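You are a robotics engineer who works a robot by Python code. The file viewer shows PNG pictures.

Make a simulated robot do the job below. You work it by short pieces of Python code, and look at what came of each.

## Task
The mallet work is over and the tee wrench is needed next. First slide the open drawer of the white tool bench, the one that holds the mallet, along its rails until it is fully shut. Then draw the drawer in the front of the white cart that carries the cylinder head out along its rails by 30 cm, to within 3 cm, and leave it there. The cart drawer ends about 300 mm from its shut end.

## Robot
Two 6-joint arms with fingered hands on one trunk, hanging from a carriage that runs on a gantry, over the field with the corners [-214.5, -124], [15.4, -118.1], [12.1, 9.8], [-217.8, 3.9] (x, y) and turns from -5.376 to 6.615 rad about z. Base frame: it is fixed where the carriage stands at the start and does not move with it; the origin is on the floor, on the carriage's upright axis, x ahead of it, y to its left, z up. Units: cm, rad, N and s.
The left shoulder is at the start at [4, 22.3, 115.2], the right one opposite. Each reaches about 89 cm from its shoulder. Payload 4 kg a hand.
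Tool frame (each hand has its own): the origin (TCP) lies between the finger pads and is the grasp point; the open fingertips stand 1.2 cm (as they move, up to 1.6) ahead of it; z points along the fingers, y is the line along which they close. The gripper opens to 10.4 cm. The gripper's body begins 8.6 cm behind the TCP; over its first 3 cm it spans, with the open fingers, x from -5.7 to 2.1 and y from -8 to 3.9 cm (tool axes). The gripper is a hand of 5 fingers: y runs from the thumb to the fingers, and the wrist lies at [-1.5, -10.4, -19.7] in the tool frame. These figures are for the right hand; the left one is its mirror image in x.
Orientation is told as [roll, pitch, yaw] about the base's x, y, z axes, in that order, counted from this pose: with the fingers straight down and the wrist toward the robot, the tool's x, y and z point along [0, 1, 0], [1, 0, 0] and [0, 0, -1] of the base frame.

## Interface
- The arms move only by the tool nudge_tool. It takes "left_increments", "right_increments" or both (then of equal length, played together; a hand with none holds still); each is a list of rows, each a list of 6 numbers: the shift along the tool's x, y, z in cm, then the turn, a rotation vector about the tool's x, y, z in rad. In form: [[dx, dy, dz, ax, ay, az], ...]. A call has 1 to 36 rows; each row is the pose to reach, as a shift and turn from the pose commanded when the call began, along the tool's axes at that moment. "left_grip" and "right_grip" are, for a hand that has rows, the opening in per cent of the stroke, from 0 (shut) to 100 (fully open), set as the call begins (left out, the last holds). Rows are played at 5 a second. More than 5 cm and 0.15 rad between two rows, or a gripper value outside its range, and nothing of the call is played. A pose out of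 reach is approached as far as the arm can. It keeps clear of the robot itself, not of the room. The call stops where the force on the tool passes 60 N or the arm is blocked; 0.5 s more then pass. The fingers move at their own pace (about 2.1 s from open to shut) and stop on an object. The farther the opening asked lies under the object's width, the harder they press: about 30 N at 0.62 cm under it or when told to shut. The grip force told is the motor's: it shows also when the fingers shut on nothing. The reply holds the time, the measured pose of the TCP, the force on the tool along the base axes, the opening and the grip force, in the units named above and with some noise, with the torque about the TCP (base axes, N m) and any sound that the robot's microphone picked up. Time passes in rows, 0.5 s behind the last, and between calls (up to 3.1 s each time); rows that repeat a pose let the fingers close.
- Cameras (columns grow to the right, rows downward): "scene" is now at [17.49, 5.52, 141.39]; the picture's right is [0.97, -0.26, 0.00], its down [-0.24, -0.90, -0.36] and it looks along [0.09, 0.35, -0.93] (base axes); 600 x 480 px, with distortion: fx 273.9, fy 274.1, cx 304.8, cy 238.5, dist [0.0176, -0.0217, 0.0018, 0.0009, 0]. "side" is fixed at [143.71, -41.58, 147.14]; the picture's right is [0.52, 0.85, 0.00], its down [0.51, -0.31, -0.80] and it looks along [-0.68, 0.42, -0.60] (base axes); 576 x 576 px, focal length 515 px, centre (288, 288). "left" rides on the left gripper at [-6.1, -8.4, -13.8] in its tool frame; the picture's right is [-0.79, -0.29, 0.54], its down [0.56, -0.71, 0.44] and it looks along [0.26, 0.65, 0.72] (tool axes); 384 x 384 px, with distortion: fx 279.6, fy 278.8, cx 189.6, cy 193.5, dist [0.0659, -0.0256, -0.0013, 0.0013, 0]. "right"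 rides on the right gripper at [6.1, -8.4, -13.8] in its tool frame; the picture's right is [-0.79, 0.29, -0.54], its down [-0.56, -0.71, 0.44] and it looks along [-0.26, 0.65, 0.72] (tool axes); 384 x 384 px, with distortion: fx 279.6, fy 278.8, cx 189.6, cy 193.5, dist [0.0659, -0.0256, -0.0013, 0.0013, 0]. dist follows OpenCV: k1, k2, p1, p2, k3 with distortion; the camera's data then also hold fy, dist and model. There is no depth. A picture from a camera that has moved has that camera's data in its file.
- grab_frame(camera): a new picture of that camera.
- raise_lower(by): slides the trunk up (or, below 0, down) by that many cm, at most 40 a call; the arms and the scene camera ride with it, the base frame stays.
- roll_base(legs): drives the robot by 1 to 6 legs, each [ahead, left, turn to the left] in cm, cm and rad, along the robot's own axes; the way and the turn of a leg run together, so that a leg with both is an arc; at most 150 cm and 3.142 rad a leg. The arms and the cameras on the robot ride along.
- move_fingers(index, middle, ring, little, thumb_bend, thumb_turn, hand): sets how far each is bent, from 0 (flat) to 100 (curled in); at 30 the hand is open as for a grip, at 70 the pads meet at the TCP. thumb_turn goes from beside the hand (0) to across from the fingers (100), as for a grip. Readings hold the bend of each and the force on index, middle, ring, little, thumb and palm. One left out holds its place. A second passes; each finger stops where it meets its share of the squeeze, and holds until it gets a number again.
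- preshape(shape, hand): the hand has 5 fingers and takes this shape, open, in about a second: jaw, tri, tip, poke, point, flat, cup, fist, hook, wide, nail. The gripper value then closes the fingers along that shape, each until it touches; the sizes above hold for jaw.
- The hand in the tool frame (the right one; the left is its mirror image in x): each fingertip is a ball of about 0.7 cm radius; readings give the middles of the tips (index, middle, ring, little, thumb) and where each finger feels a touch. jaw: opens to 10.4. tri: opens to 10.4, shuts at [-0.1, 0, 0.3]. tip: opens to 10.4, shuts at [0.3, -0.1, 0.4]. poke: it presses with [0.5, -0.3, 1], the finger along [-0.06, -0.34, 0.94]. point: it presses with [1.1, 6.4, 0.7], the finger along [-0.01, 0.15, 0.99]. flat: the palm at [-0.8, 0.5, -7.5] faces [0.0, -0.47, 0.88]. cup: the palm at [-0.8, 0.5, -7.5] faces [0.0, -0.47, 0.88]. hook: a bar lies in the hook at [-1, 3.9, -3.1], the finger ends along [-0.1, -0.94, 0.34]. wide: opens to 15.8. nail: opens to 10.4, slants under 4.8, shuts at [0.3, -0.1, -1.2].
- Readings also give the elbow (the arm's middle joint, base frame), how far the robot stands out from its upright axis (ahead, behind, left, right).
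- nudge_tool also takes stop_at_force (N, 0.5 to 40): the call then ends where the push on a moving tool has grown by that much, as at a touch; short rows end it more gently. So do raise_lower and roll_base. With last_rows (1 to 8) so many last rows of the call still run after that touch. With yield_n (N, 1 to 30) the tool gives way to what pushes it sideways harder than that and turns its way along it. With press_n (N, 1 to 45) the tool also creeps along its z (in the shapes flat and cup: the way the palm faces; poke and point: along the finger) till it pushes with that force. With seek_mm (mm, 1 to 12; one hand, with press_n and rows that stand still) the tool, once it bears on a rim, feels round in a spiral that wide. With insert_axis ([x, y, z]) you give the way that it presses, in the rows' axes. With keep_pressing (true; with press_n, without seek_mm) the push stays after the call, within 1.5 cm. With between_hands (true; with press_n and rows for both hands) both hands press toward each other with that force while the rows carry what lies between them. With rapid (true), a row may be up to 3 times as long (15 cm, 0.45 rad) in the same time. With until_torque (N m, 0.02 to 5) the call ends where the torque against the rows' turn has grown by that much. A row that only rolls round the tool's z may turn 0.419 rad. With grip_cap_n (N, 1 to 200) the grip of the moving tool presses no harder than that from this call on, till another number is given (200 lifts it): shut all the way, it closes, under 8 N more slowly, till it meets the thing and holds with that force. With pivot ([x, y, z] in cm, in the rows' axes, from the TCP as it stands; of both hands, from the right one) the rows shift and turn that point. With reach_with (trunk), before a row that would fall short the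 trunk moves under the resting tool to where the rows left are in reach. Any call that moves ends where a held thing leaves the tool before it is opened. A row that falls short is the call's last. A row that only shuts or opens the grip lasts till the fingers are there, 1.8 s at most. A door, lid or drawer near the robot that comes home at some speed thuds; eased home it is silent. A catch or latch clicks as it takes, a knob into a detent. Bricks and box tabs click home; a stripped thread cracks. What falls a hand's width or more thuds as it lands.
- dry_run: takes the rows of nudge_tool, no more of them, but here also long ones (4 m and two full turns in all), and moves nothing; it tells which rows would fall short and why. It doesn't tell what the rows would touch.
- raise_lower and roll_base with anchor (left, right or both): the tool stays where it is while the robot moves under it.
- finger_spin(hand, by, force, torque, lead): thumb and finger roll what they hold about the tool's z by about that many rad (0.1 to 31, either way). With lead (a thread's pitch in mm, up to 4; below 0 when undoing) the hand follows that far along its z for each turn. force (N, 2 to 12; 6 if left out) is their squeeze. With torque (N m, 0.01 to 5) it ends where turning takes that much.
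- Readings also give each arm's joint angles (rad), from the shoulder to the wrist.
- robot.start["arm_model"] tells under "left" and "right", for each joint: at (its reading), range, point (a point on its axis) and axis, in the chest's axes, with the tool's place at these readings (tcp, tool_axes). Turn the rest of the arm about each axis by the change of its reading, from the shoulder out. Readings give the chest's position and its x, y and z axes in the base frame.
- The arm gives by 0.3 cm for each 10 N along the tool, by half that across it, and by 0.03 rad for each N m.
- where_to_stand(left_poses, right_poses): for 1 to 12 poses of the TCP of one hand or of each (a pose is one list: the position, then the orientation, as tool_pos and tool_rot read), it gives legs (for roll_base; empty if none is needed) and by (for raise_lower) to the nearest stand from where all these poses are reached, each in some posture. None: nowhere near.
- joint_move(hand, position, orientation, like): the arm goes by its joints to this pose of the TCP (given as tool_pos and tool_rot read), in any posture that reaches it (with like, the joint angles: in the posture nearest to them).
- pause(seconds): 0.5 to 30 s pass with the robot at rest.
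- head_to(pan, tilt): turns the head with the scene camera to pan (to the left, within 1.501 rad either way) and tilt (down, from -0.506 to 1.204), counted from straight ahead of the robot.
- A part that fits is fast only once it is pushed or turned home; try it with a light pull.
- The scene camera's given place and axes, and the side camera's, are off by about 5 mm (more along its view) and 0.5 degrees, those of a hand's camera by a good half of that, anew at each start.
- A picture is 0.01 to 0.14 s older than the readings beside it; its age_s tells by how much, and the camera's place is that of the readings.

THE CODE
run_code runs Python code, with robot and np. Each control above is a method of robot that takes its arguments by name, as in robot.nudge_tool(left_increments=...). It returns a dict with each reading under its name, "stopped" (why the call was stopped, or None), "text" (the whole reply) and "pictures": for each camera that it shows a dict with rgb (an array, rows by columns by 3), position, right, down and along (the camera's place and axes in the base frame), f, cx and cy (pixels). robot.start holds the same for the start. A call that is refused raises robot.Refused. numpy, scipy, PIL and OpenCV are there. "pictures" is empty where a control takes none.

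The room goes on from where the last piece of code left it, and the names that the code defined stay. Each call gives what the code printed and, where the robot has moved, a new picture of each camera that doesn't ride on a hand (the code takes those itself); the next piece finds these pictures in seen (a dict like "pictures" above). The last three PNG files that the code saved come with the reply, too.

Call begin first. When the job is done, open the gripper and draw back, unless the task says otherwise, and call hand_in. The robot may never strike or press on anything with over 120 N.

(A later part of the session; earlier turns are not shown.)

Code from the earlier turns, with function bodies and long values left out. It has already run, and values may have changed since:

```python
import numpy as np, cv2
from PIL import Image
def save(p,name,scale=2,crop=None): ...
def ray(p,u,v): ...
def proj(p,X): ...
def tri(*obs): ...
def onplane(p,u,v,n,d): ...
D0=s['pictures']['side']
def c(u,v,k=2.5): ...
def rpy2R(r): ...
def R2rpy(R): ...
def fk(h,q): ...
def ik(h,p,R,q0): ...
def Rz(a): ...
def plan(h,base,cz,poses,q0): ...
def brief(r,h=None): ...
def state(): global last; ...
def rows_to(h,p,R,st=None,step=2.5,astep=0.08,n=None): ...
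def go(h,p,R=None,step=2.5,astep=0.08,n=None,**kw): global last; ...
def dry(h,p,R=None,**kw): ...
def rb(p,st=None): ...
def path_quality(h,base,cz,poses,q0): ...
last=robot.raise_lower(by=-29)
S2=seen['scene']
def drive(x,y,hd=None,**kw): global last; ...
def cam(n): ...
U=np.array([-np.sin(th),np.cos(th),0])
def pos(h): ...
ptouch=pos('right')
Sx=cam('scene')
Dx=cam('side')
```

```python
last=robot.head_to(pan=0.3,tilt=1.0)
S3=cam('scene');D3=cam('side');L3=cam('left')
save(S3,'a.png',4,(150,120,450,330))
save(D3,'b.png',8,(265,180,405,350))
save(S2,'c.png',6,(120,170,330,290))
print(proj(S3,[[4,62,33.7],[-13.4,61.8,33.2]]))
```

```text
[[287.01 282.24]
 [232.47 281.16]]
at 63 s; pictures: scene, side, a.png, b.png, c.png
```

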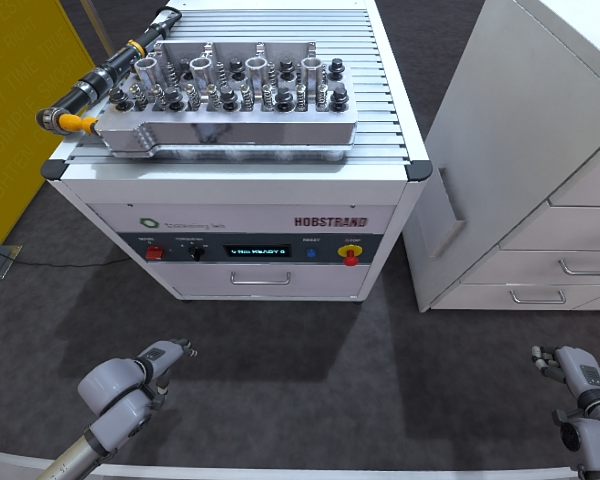

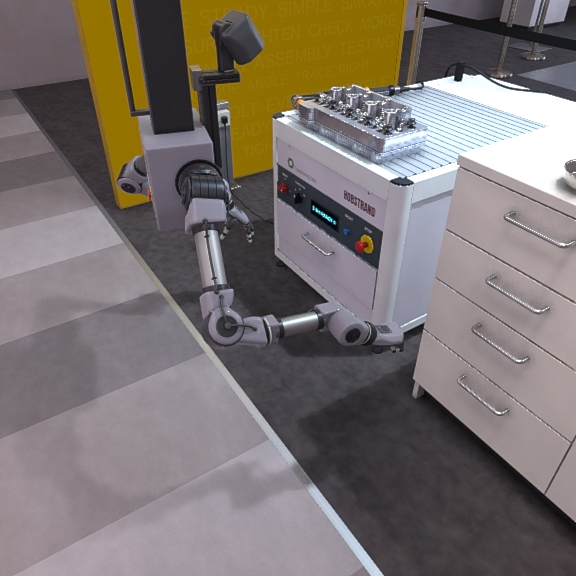

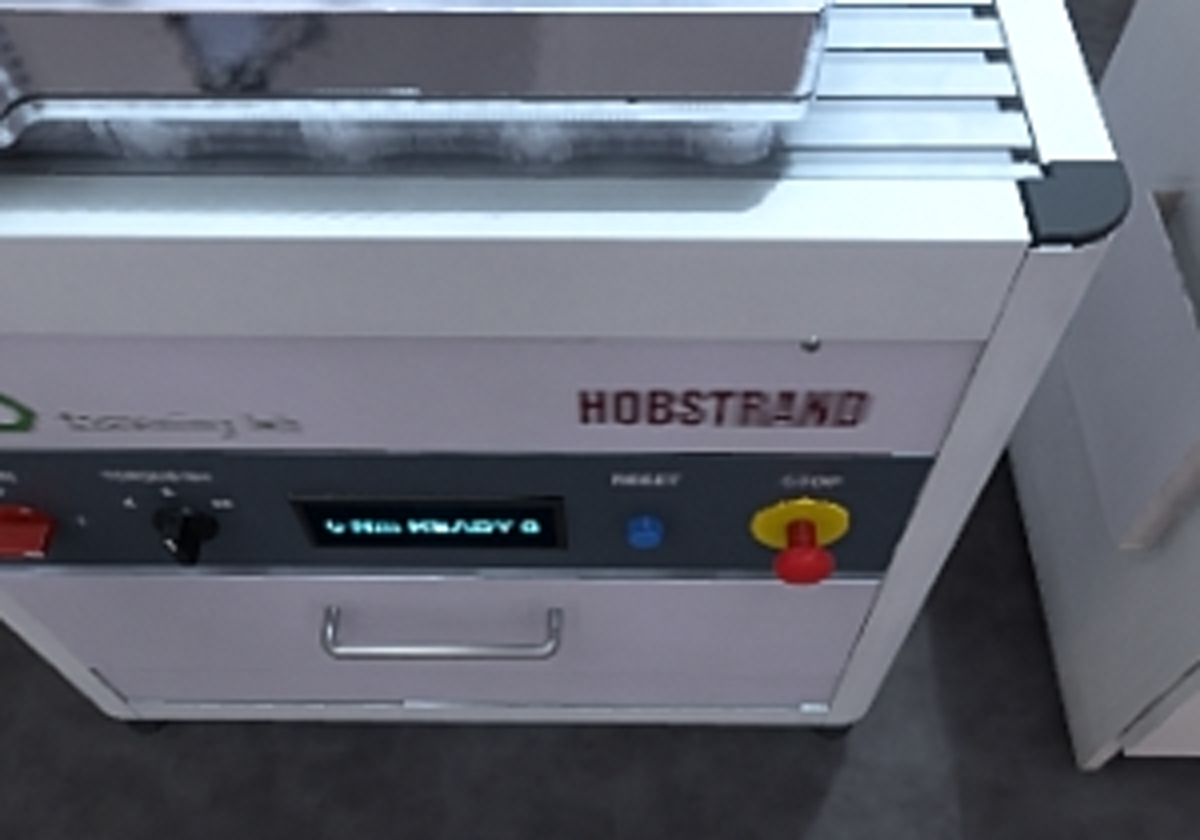

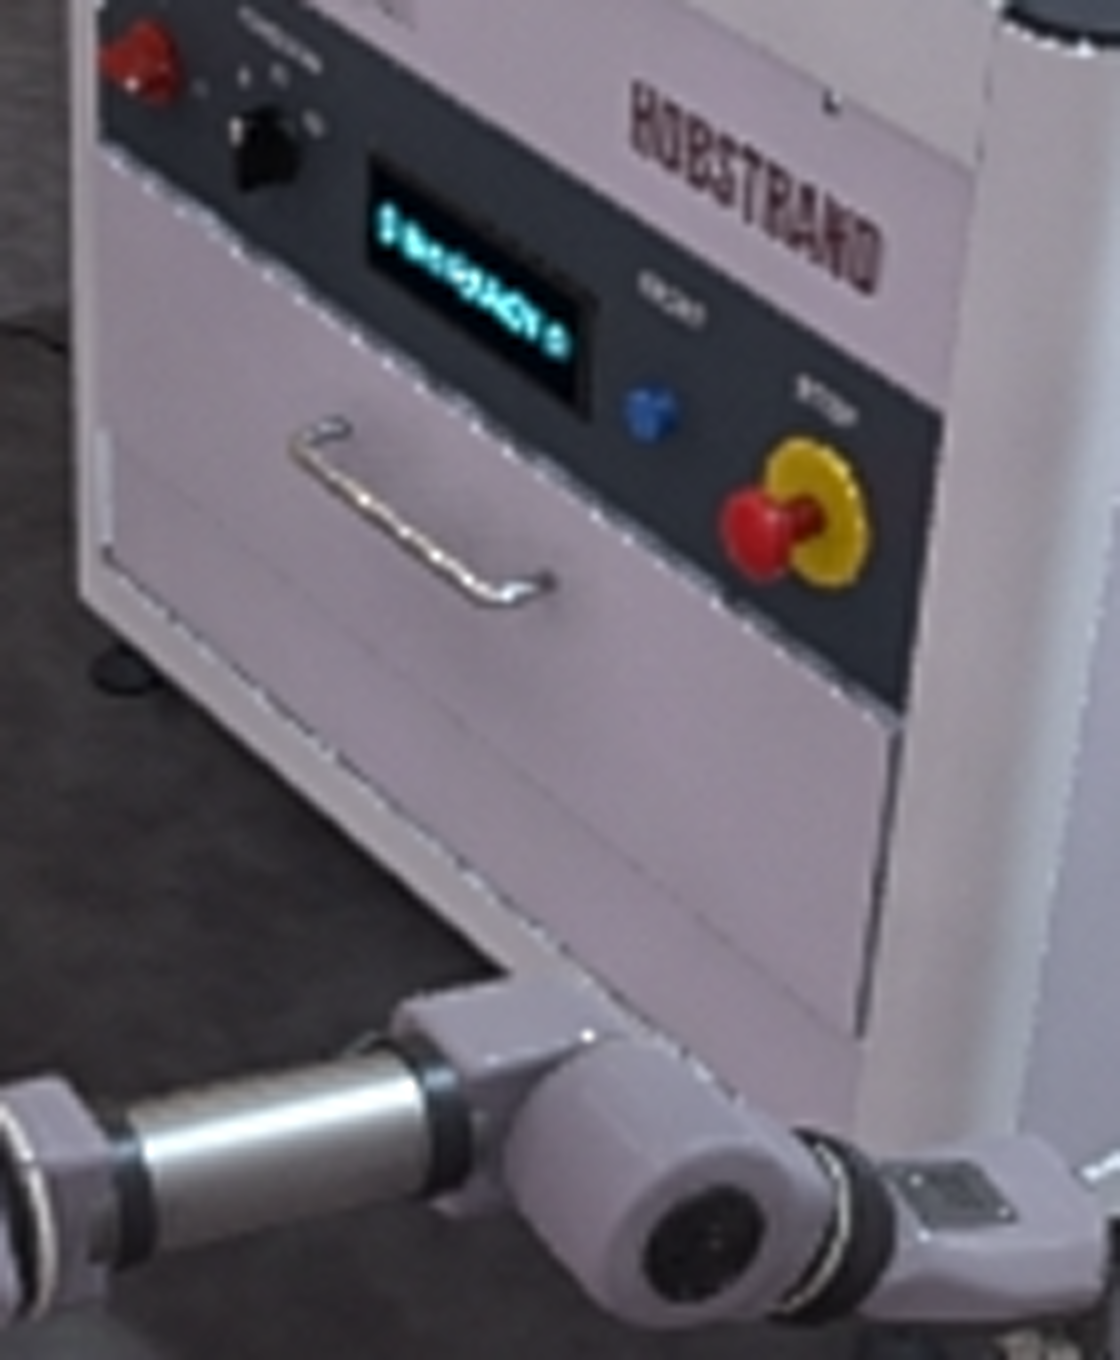

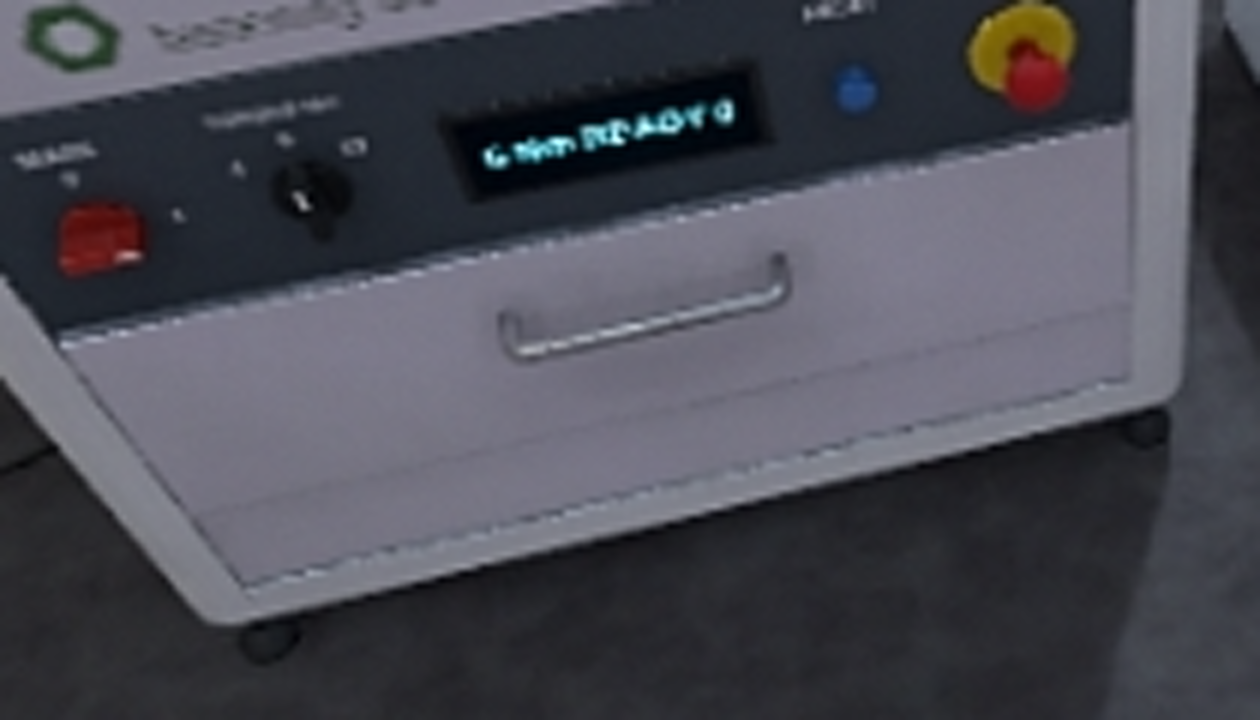

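```python
def cc(u,v,k,x0,y0): return ((u+.5)/k-.5+x0,(v+.5)/k-.5+y0)
pts={'base L':((333,609),(343,428),(508,317)),'base R':((556,612),(548,582),(779,259)),
'cor L':((327,652),(293,447),(513,356)),'cor R':((555,654),(497,603),(787,291)),
'dr TR':((882,578),(897,728),(1130,124)),'estop':((804,565),(752,532),(1036,82)),'reset':((645,532),(648,413),(855,91)),'knob':((183,535),(255,150),(312,200))}
for k,(a,b,c_) in pts.items():
    print(k,*tri((S3,*cc(*a,4,150,120)),(D3,*cc(*b,8,265,180)),(S2,*cc(*c_,6,120,170))))
print('dr TL',*tri((D3,*cc(100,150,8,265,180)),(S2,*cc(60,348,6,120,170))))
print('dr BR',*tri((D3,*cc(860,1038,8,265,180)),(S2,*cc(1130,302,6,120,170))))
```

```text
base L [-13.84  64.7   33.78] [0.15, 0.08, 0.14]
base R [ 4.13 65.28 33.82] [0.13, 0.02, 0.12]
cor L [-13.6   61.17  33.77] [0.15, 0.22, 0.17]
cor R [ 4.35 61.86 33.91] [0.24, 0.11, 0.25]
dr TR [29.15 66.63 39.24] [0.2, 0.04, 0.19]
estop [22.01 63.11 47.2 ] [0.19, 0.1, 0.11]
reset [10.99 65.35 47.07] [0.18, 0.05, 0.17]
knob [-21.22  63.61  47.24] [0.17, 0.11, 0.15]
dr TL [-39.19  64.39  38.94] [0.42, 0.42]
dr BR [29.19 66.68 21.02] [0.01, 0.01]
at 63 s; pictures: none, as the robot has not moved
```

```python
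th=0.031;U=np.array([-np.sin(th),np.cos(th),0]);V=np.array([np.cos(th),np.sin(th),0])
H=np.array([-4.65,61.5,33.8]);yawc=np.pi/2+th
print('yellow wall corner',onplane(D0,*c(302,521),[0,0,1],0),onplane(D0,*c(560,470),[0,0,1],0))
for bx,by,hd_ in [(7.9,4,1.316),(7.9,-3,1.316),(7.9,4,1.6),(7.9,-3,1.6)]:
  for pit in [-0.9,-1.1,-1.3]:
    for q0 in ([0.3,0.1,0,0.8,0,0.6,0],):
      R=rpy2R([0,pit,yawc])
      o=path_quality('left',(bx,by,hd_),86.4,[(H-d*U,R) for d in np.linspace(-1,38,9)],q0)
      if o: print(bx,by,hd_,pit,np.round(o[:3],2),o[3][0],o[3][-1])
print(last['left_joint angles'])
```

```text
yellow wall corner [-143.82   16.84    0.  ] [-136.38   81.62    0.  ]
7.9 4 1.316 -1.1 [0.   0.13 0.7 ] [-0.03 -0.11  0.    1.16  0.41  0.7  -0.49] [-0.83 -0.4   0.    1.34 -0.06  1.26 -0.24]
7.9 4 1.316 -1.3 [0.06 0.19 1.09] [ 0.12 -0.1   0.    0.75  0.26  1.12 -0.33] [-0.69 -0.34  0.    1.09 -0.03  1.57 -0.27]
7.9 -3 1.316 -1.1 [0.03 0.21 0.7 ] [ 0.2  -0.07  0.    0.88  0.42  0.74 -0.45] [-0.73 -0.37  0.    1.42 -0.02  1.1  -0.27]
7.9 4 1.6 -1.1 [0.03 0.19 0.75] [ 0.18 -0.28  0.    0.79  0.    0.78 -0.28] [-0.78 -0.37  0.    1.33 -0.32  1.19 -0.1 ]
[-0.796, 0.62, 0.0, 2.286, 0.253, -1.042, 0.452]
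at 63 s; pictures: none, as the robot has not moved
```

```python
for bx,by,hd_ in [(-36,4,1.6),(-36,-2,1.6),(-42,2,1.6),(-36,2,1.316),(-30,0,1.6)]:
  for pit in [-0.95,-1.1,-1.25]:
      R=rpy2R([0,pit,yawc])
      o=path_quality('right',(bx,by,hd_),86.4,[(H-d*U,R) for d in np.linspace(-1,38,9)],[0.3,0.1,0,0.8,0,0.6,0])
      if o: print(bx,by,hd_,pit,np.round(o[:3],2),o[3][0],o[3][-1])
print(last['right_joint angles'])
```

```text
-36 4 1.6 -0.95 [0.26 0.17 0.47] [ 0.07  0.12  0.    1.04 -0.01  0.49  0.13] [-0.89  0.16  0.    1.57  0.16  0.92  0.  ]
-36 4 1.6 -1.1 [0.35 0.2  0.75] [0.14 0.1  0.   0.81 0.   0.79 0.1 ] [-0.8   0.14  0.    1.39  0.13  1.16  0.03]
-36 4 1.6 -1.25 [0.3  0.4  1.04] [ 0.35  0.09  0.    0.33 -0.    1.21  0.1 ] [-0.7   0.13  0.    1.2   0.11  1.39  0.05]
-36 -2 1.6 -0.95 [0.37 0.26 0.48] [ 0.29  0.11  0.    0.72 -0.05  0.58  0.15] [-0.79  0.17  0.    1.59  0.17  0.79 -0.  ]
-42 2 1.6 -0.95 [0.3  0.22 0.54] [ 0.18  0.21  0.    0.82 -0.06  0.6   0.26] [-0.85  0.32  0.    1.52  0.3   0.93  0.02]
-42 2 1.6 -1.1 [0.4  0.33 0.81] [ 0.31  0.19  0.    0.49 -0.04  0.95  0.21] [-0.76  0.28  0.    1.33  0.24  1.16  0.07]
-36 2 1.316 -0.95 [0.32 0.33 0.6 ] [ 0.45 -0.09  0.    0.44 -0.39  0.72  0.22] [-0.66  0.14  0.    1.5  -0.27  0.8   0.31]
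-30 0 1.6 -0.95 [0.33 0.2  0.44] [ 0.18  0.    0.    0.93 -0.    0.48  0.01] [-0.82  0.01  0.    1.61  0.    0.81  0.  ]
-30 0 1.6 -1.1 [0.4  0.26 0.71] [ 0.28  0.    0.    0.66 -0.    0.81  0.  ] [-0.74  0.    0.    1.44  0.    1.05  0.  ]
[-0.211, 0.806, 0.0, 1.749, 0.719, -0.489, 0.075]
at 63 s; pictures: none, as the robot has not moved
```

```python
drive(7.9,-16)
drive(-36,-16,1.6)
last=robot.preshape(shape='jaw',hand='right')
Rg=rpy2R([0,-1.1,yawc])
pre=H-28*U
cx,cy,cz=last['chest position']
q=plan('right',(cx,cy,last['robot x, y, heading'][2]),cz,[(pre,Rg)],[0,0.1,0,1.1,0,0.8,0.1])
last=robot.joint_move(hand='right',position=pre.tolist(),orientation=[0,-1.1,float(yawc)],like=q.tolist());brief(last)
last=robot.head_to(pan=-0.4,tilt=1.05)
```

```text
t 65.5 stopped: None base [7.54, -15.62, 1.315] chest [7.47, -15.75, 86.36]
  left [-21.7, 14.76, 36.13] [0.0, 0.249, 1.314] F [-0.2, -0.1, -0.3] T [0.0, 0.02, -0.03] w 10.39 g 0.1 ff [0.1, 0.0, 0.0, 0.0, 0.0, 0.0] elb [-37.1, -18.62, 64.65] q [-0.796, 0.62, 0.0, 2.286, 0.251, -1.04, 0.452]
  right [67.09, 20.18, 43.14] [-0.002, -0.352, 1.41] F [-0.4, 0.1, -0.5] T [-0.02, -0.02, -0.01] w 0.0 g 0.1 ff [0.0, 0.1, 0.0, 0.1, 0.0, 0.1] elb [53.53, -25.76, 62.54] q [-0.211, 0.806, 0.0, 1.749, 0.719, -0.489, 0.075]
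t 69.2 stopped: None base [-36.08, -16.02, 1.603] chest [-36.0, -16.28, 86.35]
  left [-72.63, 4.59, 36.09] [-0.001, 0.249, 1.599] F [0.7, 0.6, -0.1] T [-0.03, 0.02, 0.03] w 10.39 g 0.1 ff [0.0, 0.1, 0.1, 0.0, 0.1, 0.0] elb [-77.88, -31.54, 64.6] q [-0.796, 0.62, 0.0, 2.286, 0.253, -1.04, 0.452]
  right [11.05, 34.92, 43.11] [-0.004, -0.351, 1.697] F [-0.1, 0.1, -0.2] T [0.0, 0.04, 0.02] w 0.0 g 0.0 ff [0.0, 0.1, 0.0, 0.0, 0.0, 0.0] elb [10.79, -13.09, 62.74] q [-0.211, 0.806, 0.0, 1.749, 0.719, -0.489, 0.075]
[-3.78 33.51 33.8 ] err 0.00 [-0.14  0.14  0.    1.13  0.06  0.75  0.08] elb [ -9.21 -13.16  52.16] wr [-1.59 11.25 33.44]
t 72.4 stopped: None base [-36.08, -16.02, 1.603] chest [-36.13, -16.27, 86.34]
  left [-72.78, 4.65, 36.21] [-0.001, 0.249, 1.599] F [0.5, -0.3, 0.0] T [-0.01, -0.01, 0.01] w 10.39 g 0.0 ff [0.0, 0.0, 0.0, 0.0, 0.0, 0.0] elb [-77.88, -31.54, 64.6] q [-0.796, 0.62, 0.0, 2.286, 0.251, -1.042, 0.452]
  right [-3.79, 33.42, 33.74] [-0.001, -1.1, 1.603] F [-0.8, 0.2, 0.1] T [-0.01, -0.01, 0.03] w 10.39 g 0.1 ff [0.1, 0.1, 0.0, 0.0, 0.0, 0.1] elb [-9.17, -13.43, 52.17] q [-0.138, 0.136, 0.0, 1.129, 0.063, 0.752, 0.082]
at 74 s; pictures: scene, side
```

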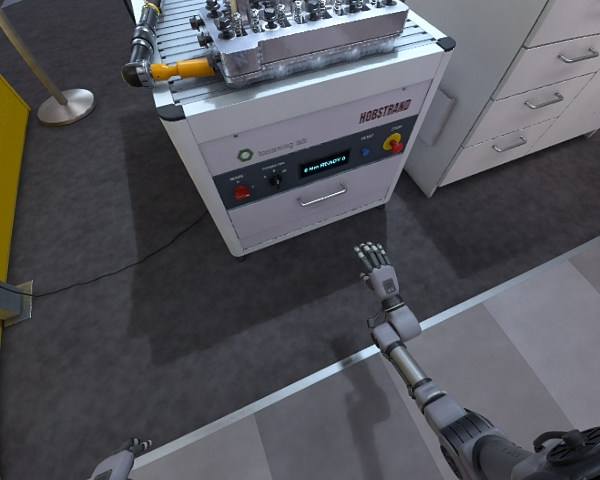

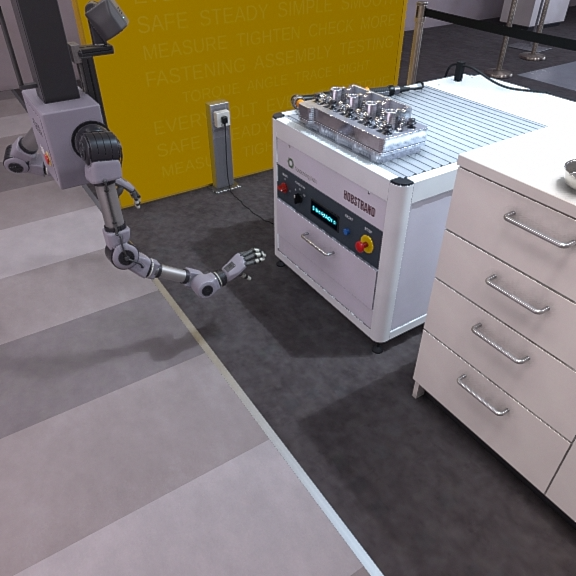

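```python
R1=cam('right')
drive(-36,0)
last=robot.nudge_tool(right_increments=[[0]*6]*5,right_grip=50)
R2=cam('right');S4=cam('scene')
def mark(p,X,k=2.5,crop=None):
    im=cv2.resize(np.ascontiguousarray(p['rgb']),None,fx=k,fy=k,interpolation=cv2.INTER_CUBIC)
    for u,v in proj(p,X): cv2.circle(im,(int((u+.5)*k),int((v+.5)*k)),3,(255,0,0),-1)
    if crop: im=im[int(crop[1]*k):int(crop[3]*k),int(crop[0]*k):int(crop[2]*k)]
    return im
HP=np.array([[-13.84,64.7,33.78],[4.13,65.28,33.82],H-9*V,H,H+9*V])
Image.fromarray(mark(R1,HP)).save('a.png');Image.fromarray(mark(R2,HP)).save('b.png')
print(last['right_fingertips'])
```

```text
t 75.8 stopped: None base [-36.04, -0.32, 1.603] chest [-36.09, -0.21, 86.37]
  left [-72.75, 20.57, 36.12] [-0.001, 0.25, 1.601] F [-0.7, -0.1, -0.5] T [0.02, 0.01, -0.01] w 10.39 g 0.1 ff [0.1, 0.1, 0.0, 0.1, 0.1, 0.0] elb [-77.91, -15.33, 64.75] q [-0.794, 0.62, 0.0, 2.286, 0.253, -1.042, 0.452]
  right [-3.77, 49.51, 33.8] [0.002, -1.099, 1.605] F [0.6, 0.7, -0.1] T [-0.02, 0.02, -0.01] w 10.39 g 0.1 ff [0.1, 0.0, 0.1, 0.0, 0.1, 0.0] elb [-9.05, 2.8, 52.26] q [-0.138, 0.138, 0.0, 1.129, 0.063, 0.75, 0.086]
[[0.78, 3.32, 0.45], [-0.96, 3.29, 0.42], [-2.87, 3.26, 0.07], [-5.07, 3.33, -1.19], [-0.02, -3.41, 0.42]]
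at 79 s; pictures: scene, side, a.png, b.png
```

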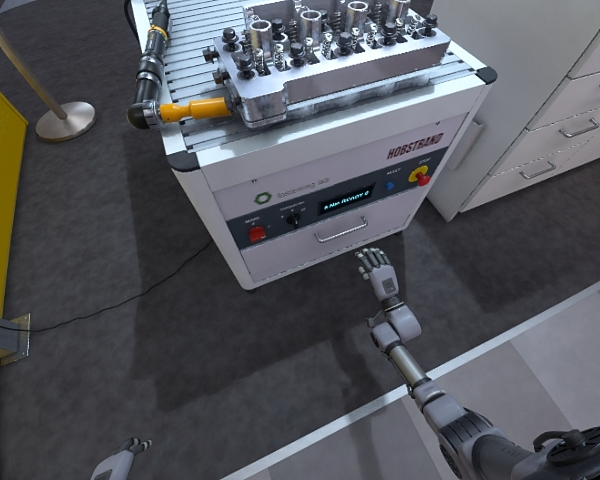

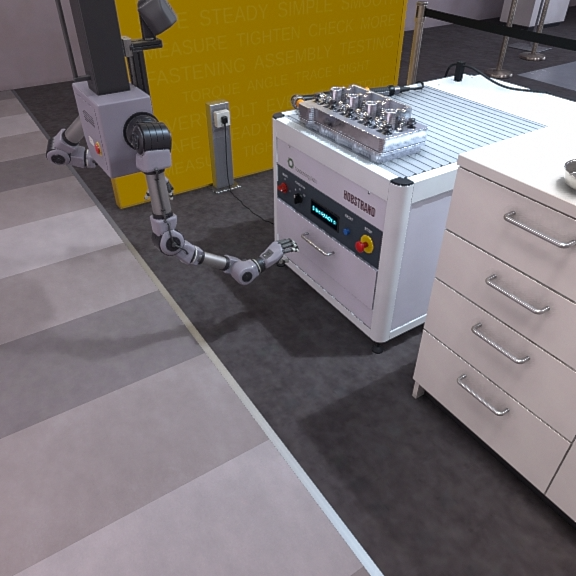

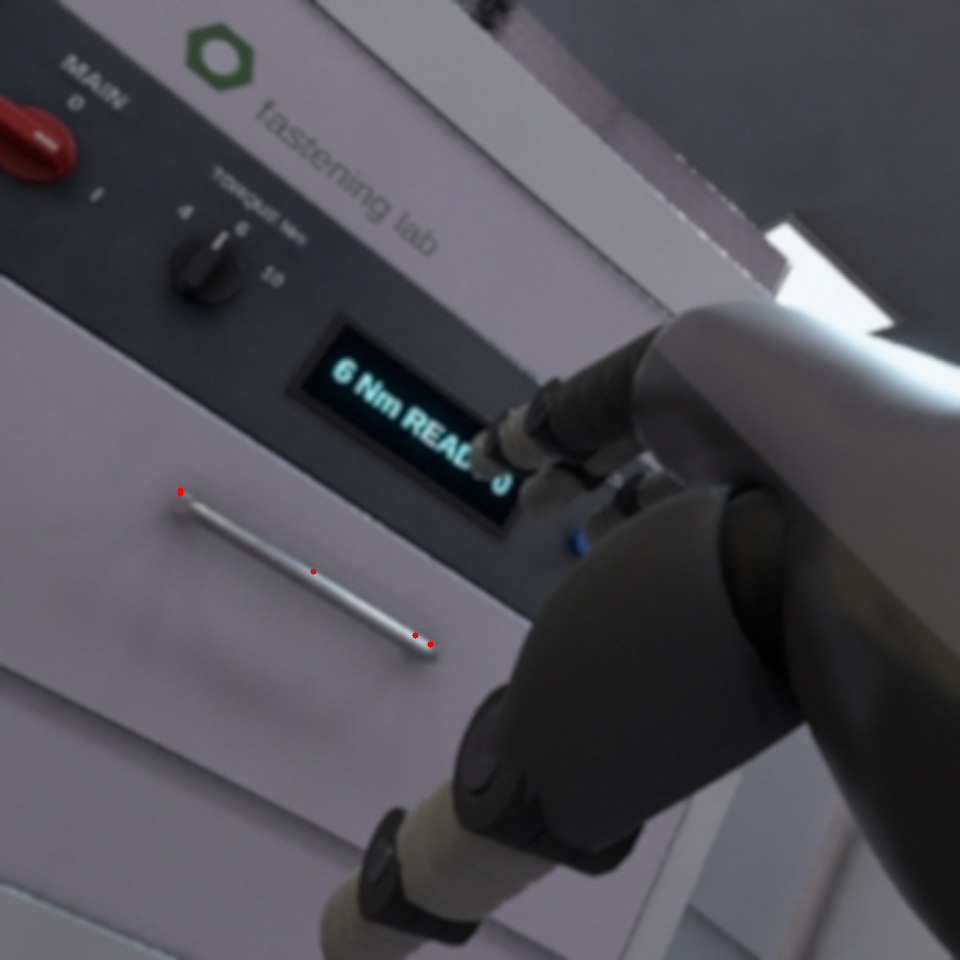

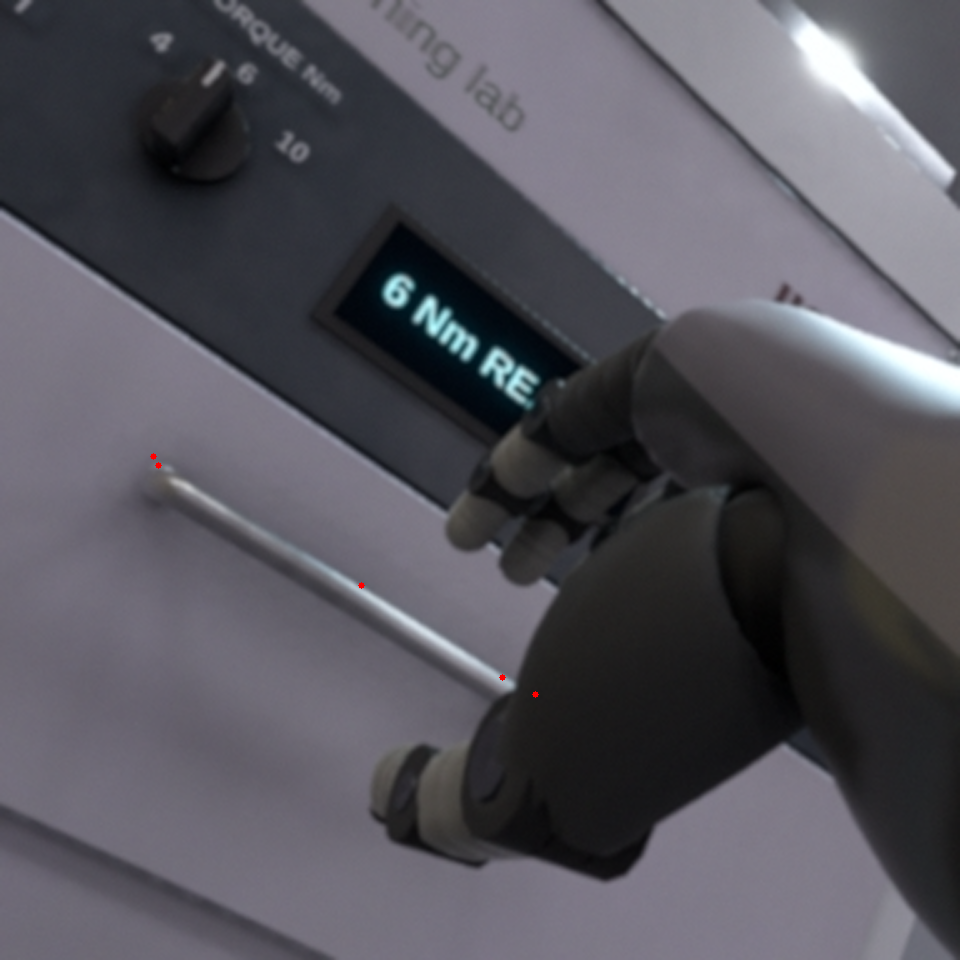

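```python
p2=pos('right')
go('right',p2+np.array([1,-1,13]),Rg)
state();R3=cam('right')
go('right',p2+np.array([0,0,-.4]),Rg)
Image.fromarray(mark(R3,HP-[0,0,.5])).save('a.png')
Image.fromarray(mark(S4,HP-[0,0,.5],8,(295,195,395,265))).save('b.png')
```

```text
t 80.9 stopped: None base [-36.03, -0.32, 1.603] chest [-36.05, -0.2, 86.36]
  right [-2.85, 48.69, 46.83] [0.001, -1.095, 1.594] F [0.1, -0.1, -0.1] T [0.0, 0.0, 0.0] w 5.2 g 0.1 ff [0.0, 0.1, 0.0, 0.1, 0.1, 0.0] elb [-4.44, -4.47, 54.44] q [-0.372, 0.276, 0.0, 1.852, 0.56, 0.284, -0.304]
  + right joints allow a turn about the tool's z of [0.0, -3.491]
t 83.2 stopped: None base [-36.04, -0.32, 1.603] chest [-36.08, -0.22, 86.36]
  right [-3.81, 49.72, 33.25] [-0.008, -1.104, 1.611] F [1.0, 0.2, -0.5] T [0.0, 0.02, 0.03] w 5.2 g 0.1 ff [0.0, 0.0, 0.0, 0.0, 0.0, 0.0] elb [-9.07, 3.75, 51.92] q [-0.12, 0.134, 0.0, 1.087, 0.056, 0.778, 0.086]
  + right joints allow a turn about the tool's z of [2.269, -3.316]
at 83 s; pictures: scene, side, a.png, b.png
```

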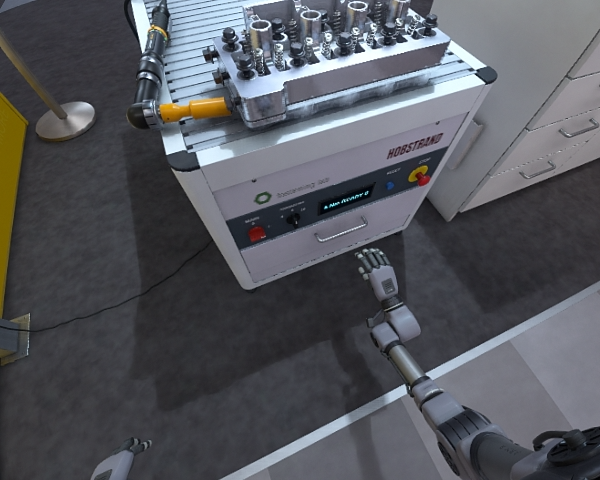

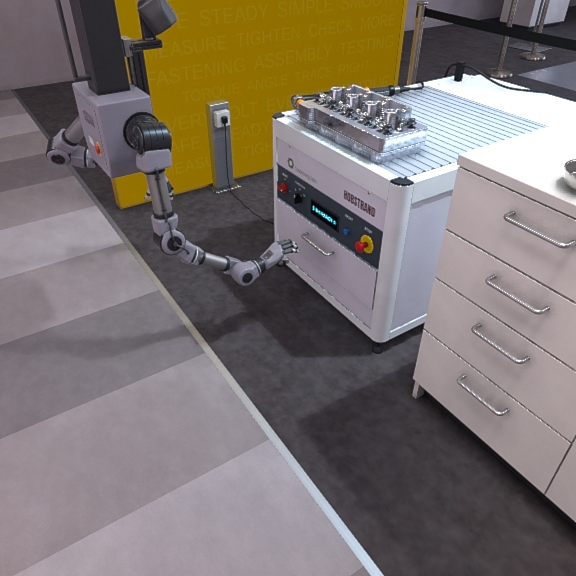

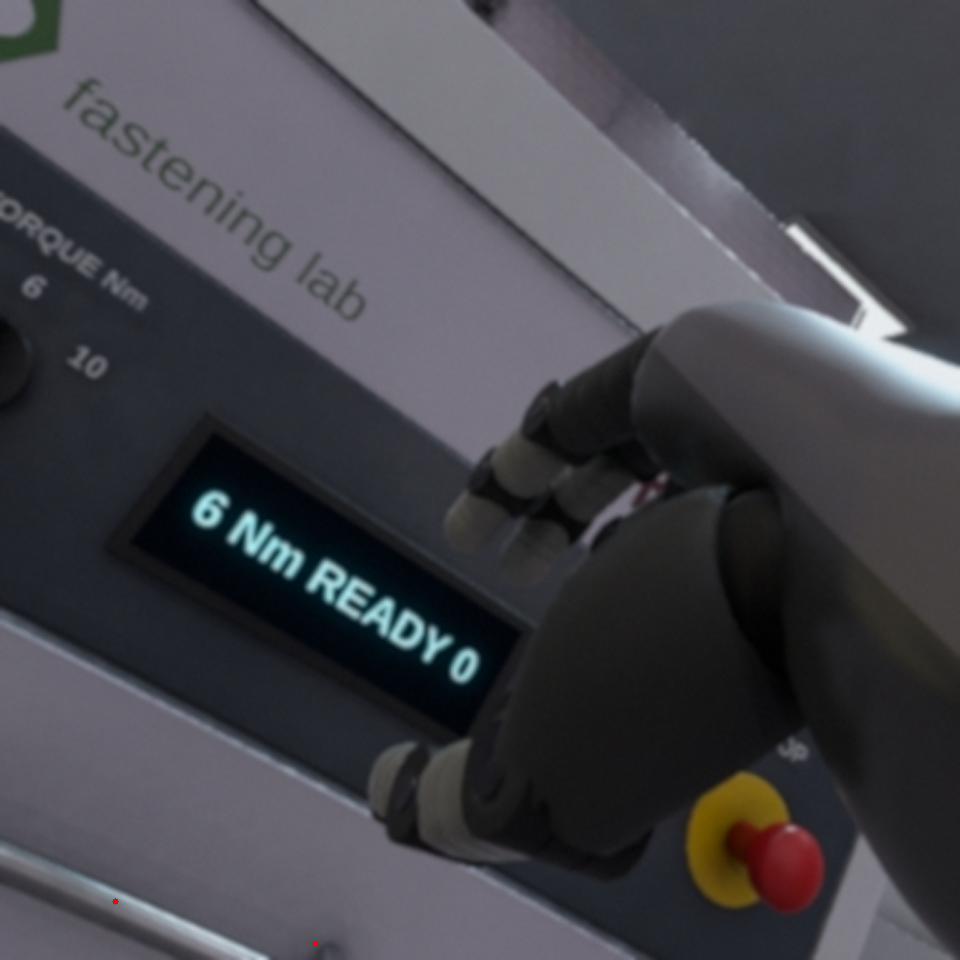

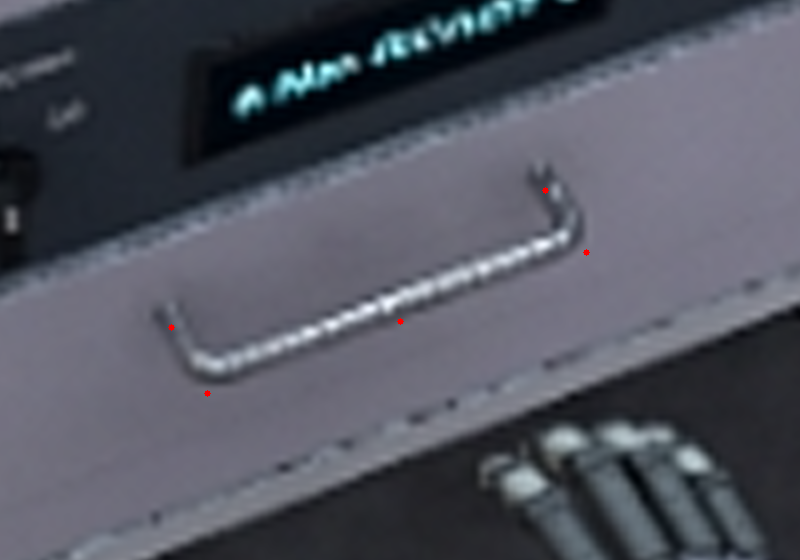

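```python
H=np.array([-4.5,61.7,33.3])
G=H-1.0*V+0.6*Rg[:,2]
go('right',G-5*U,Rg,step=1.2,right_grip=42)
go('right',G,Rg,step=0.3,stop_at_force=4)
R4=cam('right');D4=cam('side')
Image.fromarray(mark(R4,[H-9*V,H-3*V,H,pos('right')])).save('a.png')
save(D4,'b.png',8,(265,210,355,280))
```

```text
t 85.2 stopped: None base [-36.04, -0.32, 1.603] chest [-36.08, -0.24, 86.36]
  right [-5.38, 57.14, 33.23] [-0.008, -1.104, 1.611] F [0.2, 0.7, 1.8] T [0.02, -0.01, 0.02] w 4.39 g 0.1 ff [0.0, 0.0, 0.0, 0.0, 0.0, 0.0] elb [-10.78, 11.48, 52.98] q [0.115, 0.096, 0.0, 0.827, 0.007, 0.805, 0.087]
  + right joints allow a turn about the tool's z of [2.269, -3.142]
t 89.0 stopped: None base [-36.04, -0.32, 1.603] chest [-36.08, -0.18, 86.36]
  right [-5.74, 62.25, 32.92] [0.019, -1.1, 1.589] F [0.4, 0.1, 0.3] T [-0.03, 0.04, 0.02] w 4.39 g 0.1 ff [0.0, 0.0, 0.0, 0.0, 0.0, 0.0] elb [-11.25, 19.26, 55.32] q [0.361, 0.087, 0.0, 0.449, -0.019, 0.935, 0.105]
  + right joints allow a turn about the tool's z of [2.443, -3.142]
at 89 s; pictures: scene, side, a.png, b.png
```

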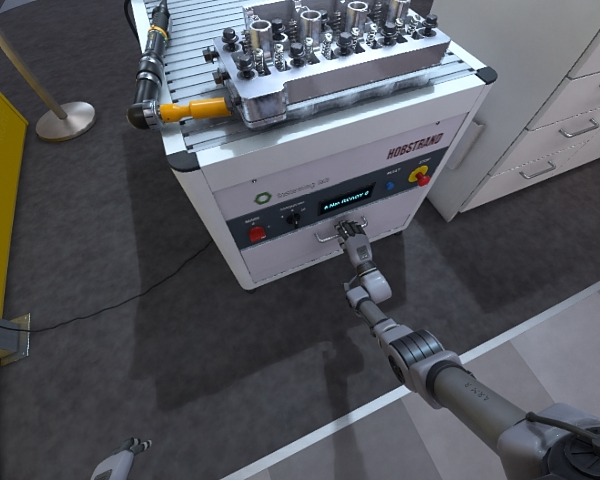

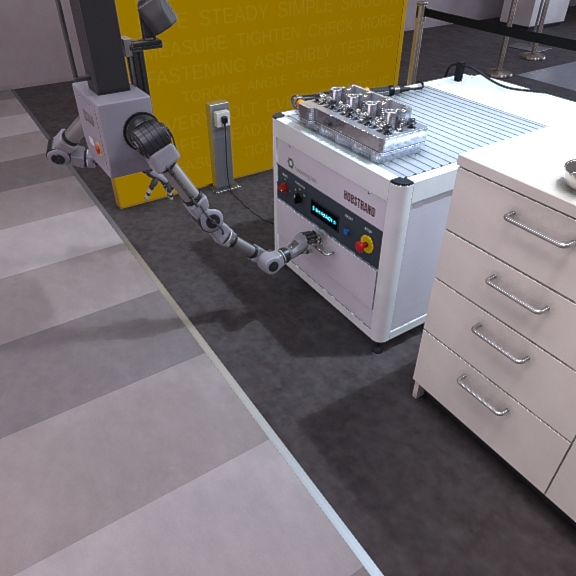

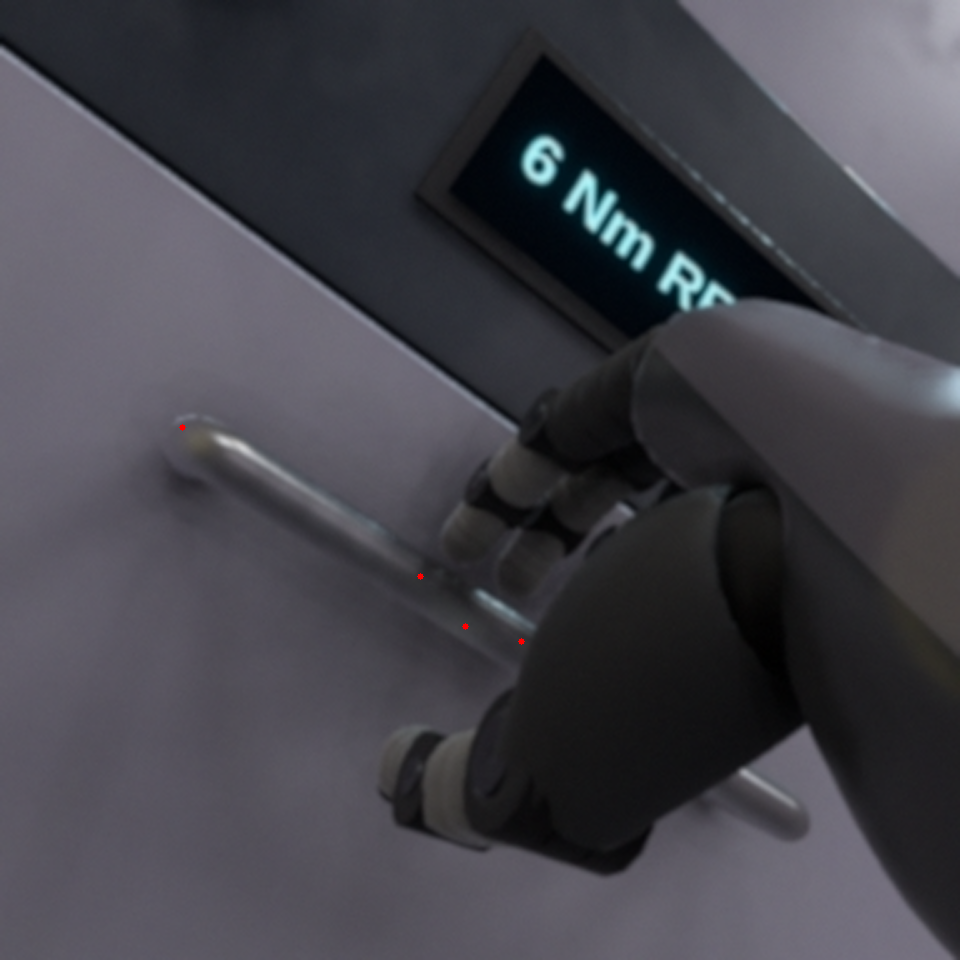

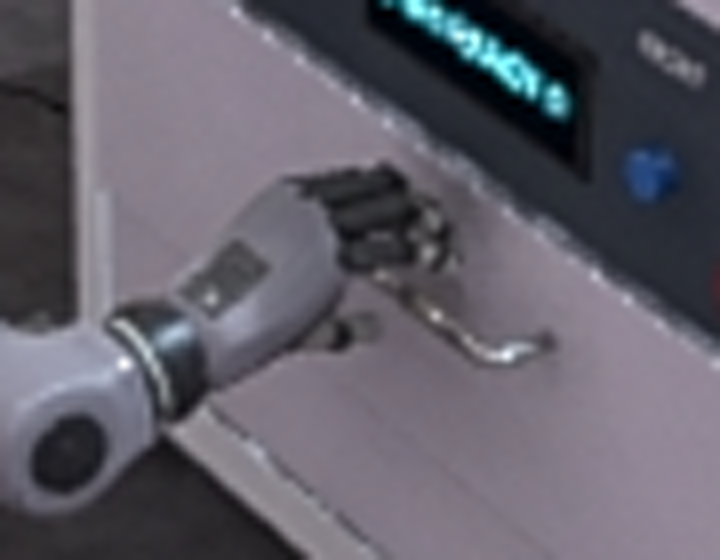

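```python
last=robot.nudge_tool(right_increments=[[0]*6]*8,right_grip=0);brief(last,'right')
print(last['right_fingertips'],last['right_bend'])
save(cam('right'),'a.png',2)
```

```text
t 92.2 stopped: None base [-36.04, -0.32, 1.603] chest [-36.04, -0.17, 86.45]
  right [-5.6, 62.47, 32.82] [0.019, -1.1, 1.589] F [0.2, 5.8, -0.4] T [0.04, 0.0, 0.02] w 0.0 g 29.9 ff [22.8, 0.0, 1.3, 2.5, 32.9, 0.1] elb [-11.52, 19.91, 55.47] q [0.375, 0.087, 0.0, 0.421, -0.019, 0.949, 0.105]
  + left_mean force [-0.01, -0.06, -0.1]
  + right_mean force [0.04, 1.81, 0.52]
  + right_touch [[0.7, 0.6, -1.07], None, [-2.6, 0.4, -0.72], [-4.54, 0.67, -1.14], [-0.02, -0.38, -0.76]]
  + right joints allow a turn about the tool's z of [2.443, -3.142]
[[0.58, 0.42, 0.4], [-1.02, -0.03, 0.27], [-2.61, 0.5, -0.08], [-4.43, 1.14, -1.21], [0.02, -0.56, 0.23]] [70.0, 72.0, 71.0, 68.0, 70.0, 100.0]
at 92 s; pictures: scene, side, a.png
```

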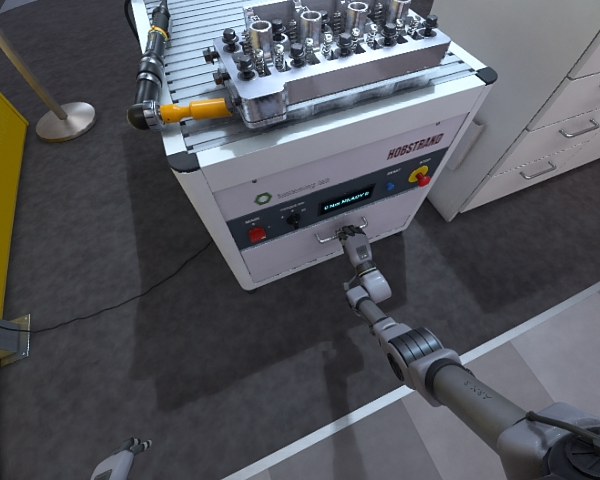

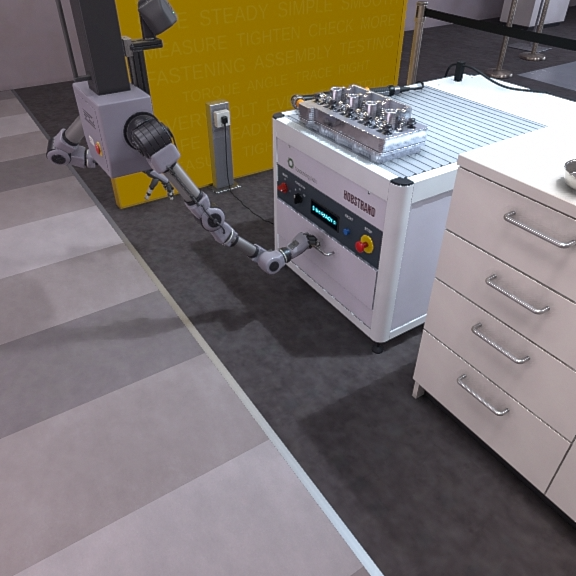

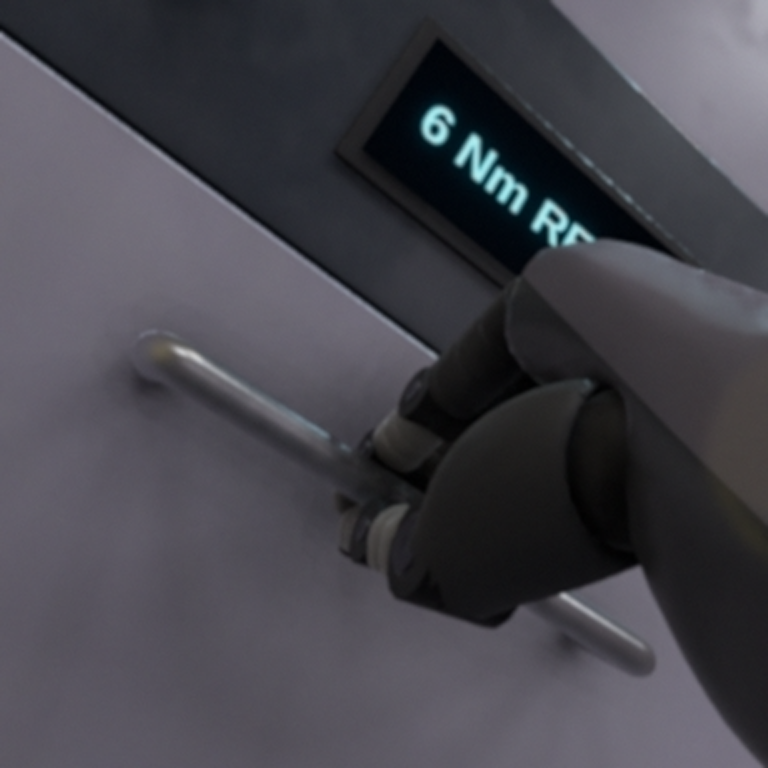

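```python
g0=pos('right')
go('right',g0-4*U,step=0.2,stop_at_force=28)
print(last['right_fingertips'], (g0-pos('right'))@U)
save(cam('right'),'a.png',2)
```

```text
t 96.7 stopped: None base [-36.04, -0.32, 1.603] chest [-36.01, -0.21, 86.45]
  right [-5.57, 58.48, 32.9] [0.019, -1.1, 1.59] F [0.4, 4.2, 0.8] T [0.05, 0.01, 0.05] w 0.0 g 29.8 ff [15.1, 0.0, 1.8, 1.1, 30.7, 0.0] elb [-11.04, 13.19, 53.48] q [0.168, 0.093, 0.0, 0.745, 0.0, 0.831, 0.101]
  + right_touch [[0.76, 0.65, -1.11], None, [-2.65, 0.47, -0.93], [-4.6, 0.67, -1.18], [-0.02, -0.46, -0.66]]
  + right joints allow a turn about the tool's z of [2.269, -3.142]
[[0.58, 0.42, 0.4], [-1.02, -0.03, 0.27], [-2.64, 0.38, -0.02], [-4.55, 1.22, -1.19], [0.02, -0.56, 0.23]] 3.989012809582607
at 97 s; pictures: scene, side, a.png
```

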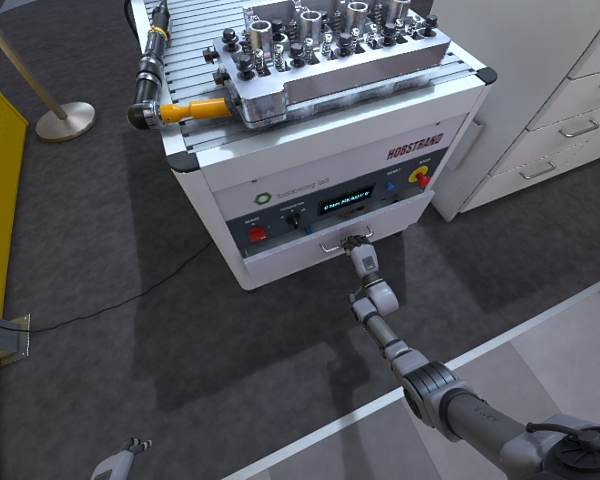

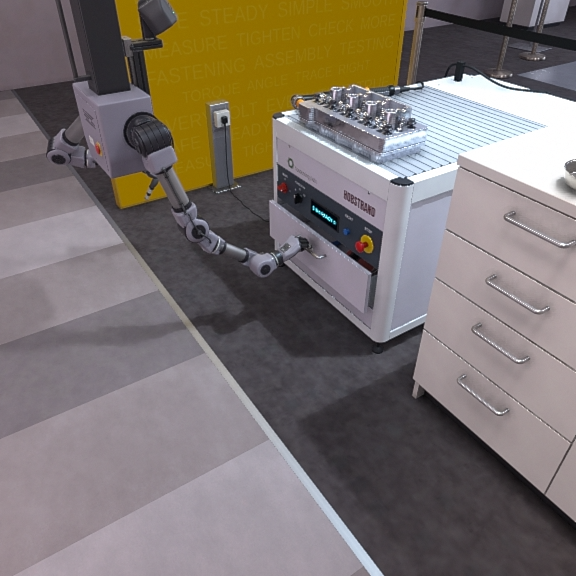

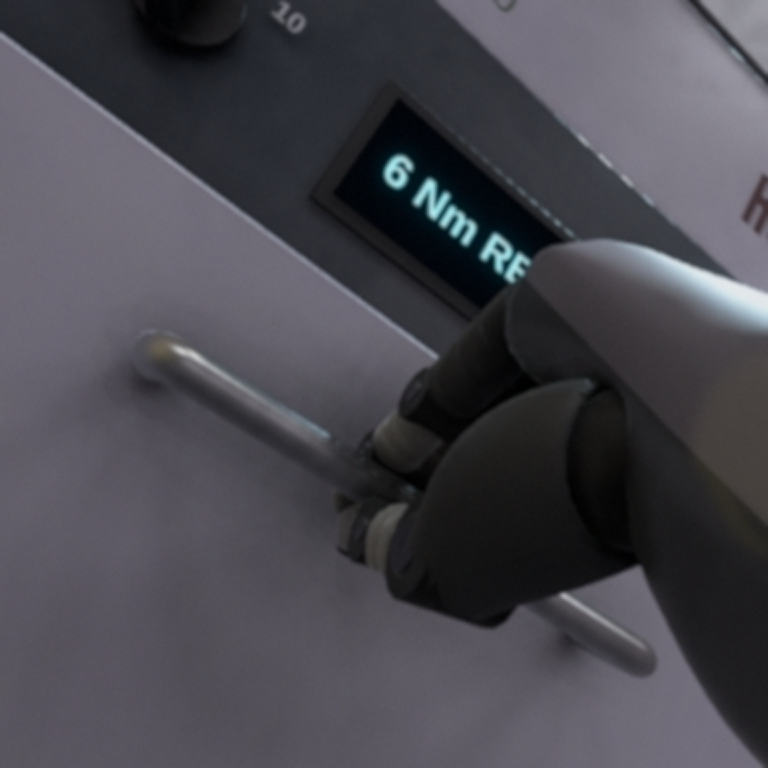

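```python
dry('right',g0-38*U)
go('right',g0-17*U,step=0.45,stop_at_force=15)
F=np.array(last['right_contact_force'])
if not last['stopped'] and abs(F@V)<10 and abs(F[2])<10:
    go('right',g0-30*U,step=0.4,stop_at_force=15)
print((g0-pos('right'))@U)
save(cam('right'),'a.png',2)
```

```text
every row is in reach
right fingertips at the last pose, as now bent (base frame): [[-5.1, 24.8, 33.2], [-3.5, 24.5, 32.9], [-1.9, 24.5, 33.3], [0.1, 23.9, 34.6], [-4.5, 24.2, 32.5]]
t 103.0 stopped: None base [-36.04, -0.32, 1.603] chest [-36.06, -0.2, 86.46]
  right [-5.17, 45.41, 32.95] [0.02, -1.1, 1.59] F [-1.8, 3.3, 0.8] T [-0.02, -0.02, 0.05] w 0.0 g 30.1 ff [14.8, 0.0, 2.3, 0.3, 28.4, 0.1] elb [-10.1, -0.72, 52.37] q [-0.239, 0.113, 0.0, 1.19, 0.063, 0.791, 0.068]
  + right_touch [[0.63, 0.59, -1.17], None, [-2.61, 0.42, -0.84], [-4.6, 0.64, -1.21], [0.11, -0.39, -0.64]]
  + right joints allow a turn about the tool's z of [2.269, -3.316]
t 110.1 stopped: None base [-36.04, -0.32, 1.603] chest [-36.14, -0.21, 86.33]
  right [-4.82, 32.61, 32.99] [0.022, -1.1, 1.589] F [-3.7, 2.7, 1.8] T [-0.01, 0.03, 0.0] w 0.0 g 29.8 ff [14.1, 0.0, 2.4, 0.3, 26.0, 0.1] elb [-9.4, -10.47, 55.7] q [-0.545, 0.126, 0.0, 1.361, 0.103, 0.927, 0.042]
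  + right_touch [[0.7, 0.57, -1.19], None, [-2.53, 0.46, -0.81], [-4.56, 0.6, -1.28], [0.09, -0.43, -0.68]]
  + right joints allow a turn about the tool's z of [2.443, -3.142]
29.86982954633332
at 110 s; pictures: scene, side, a.png
```

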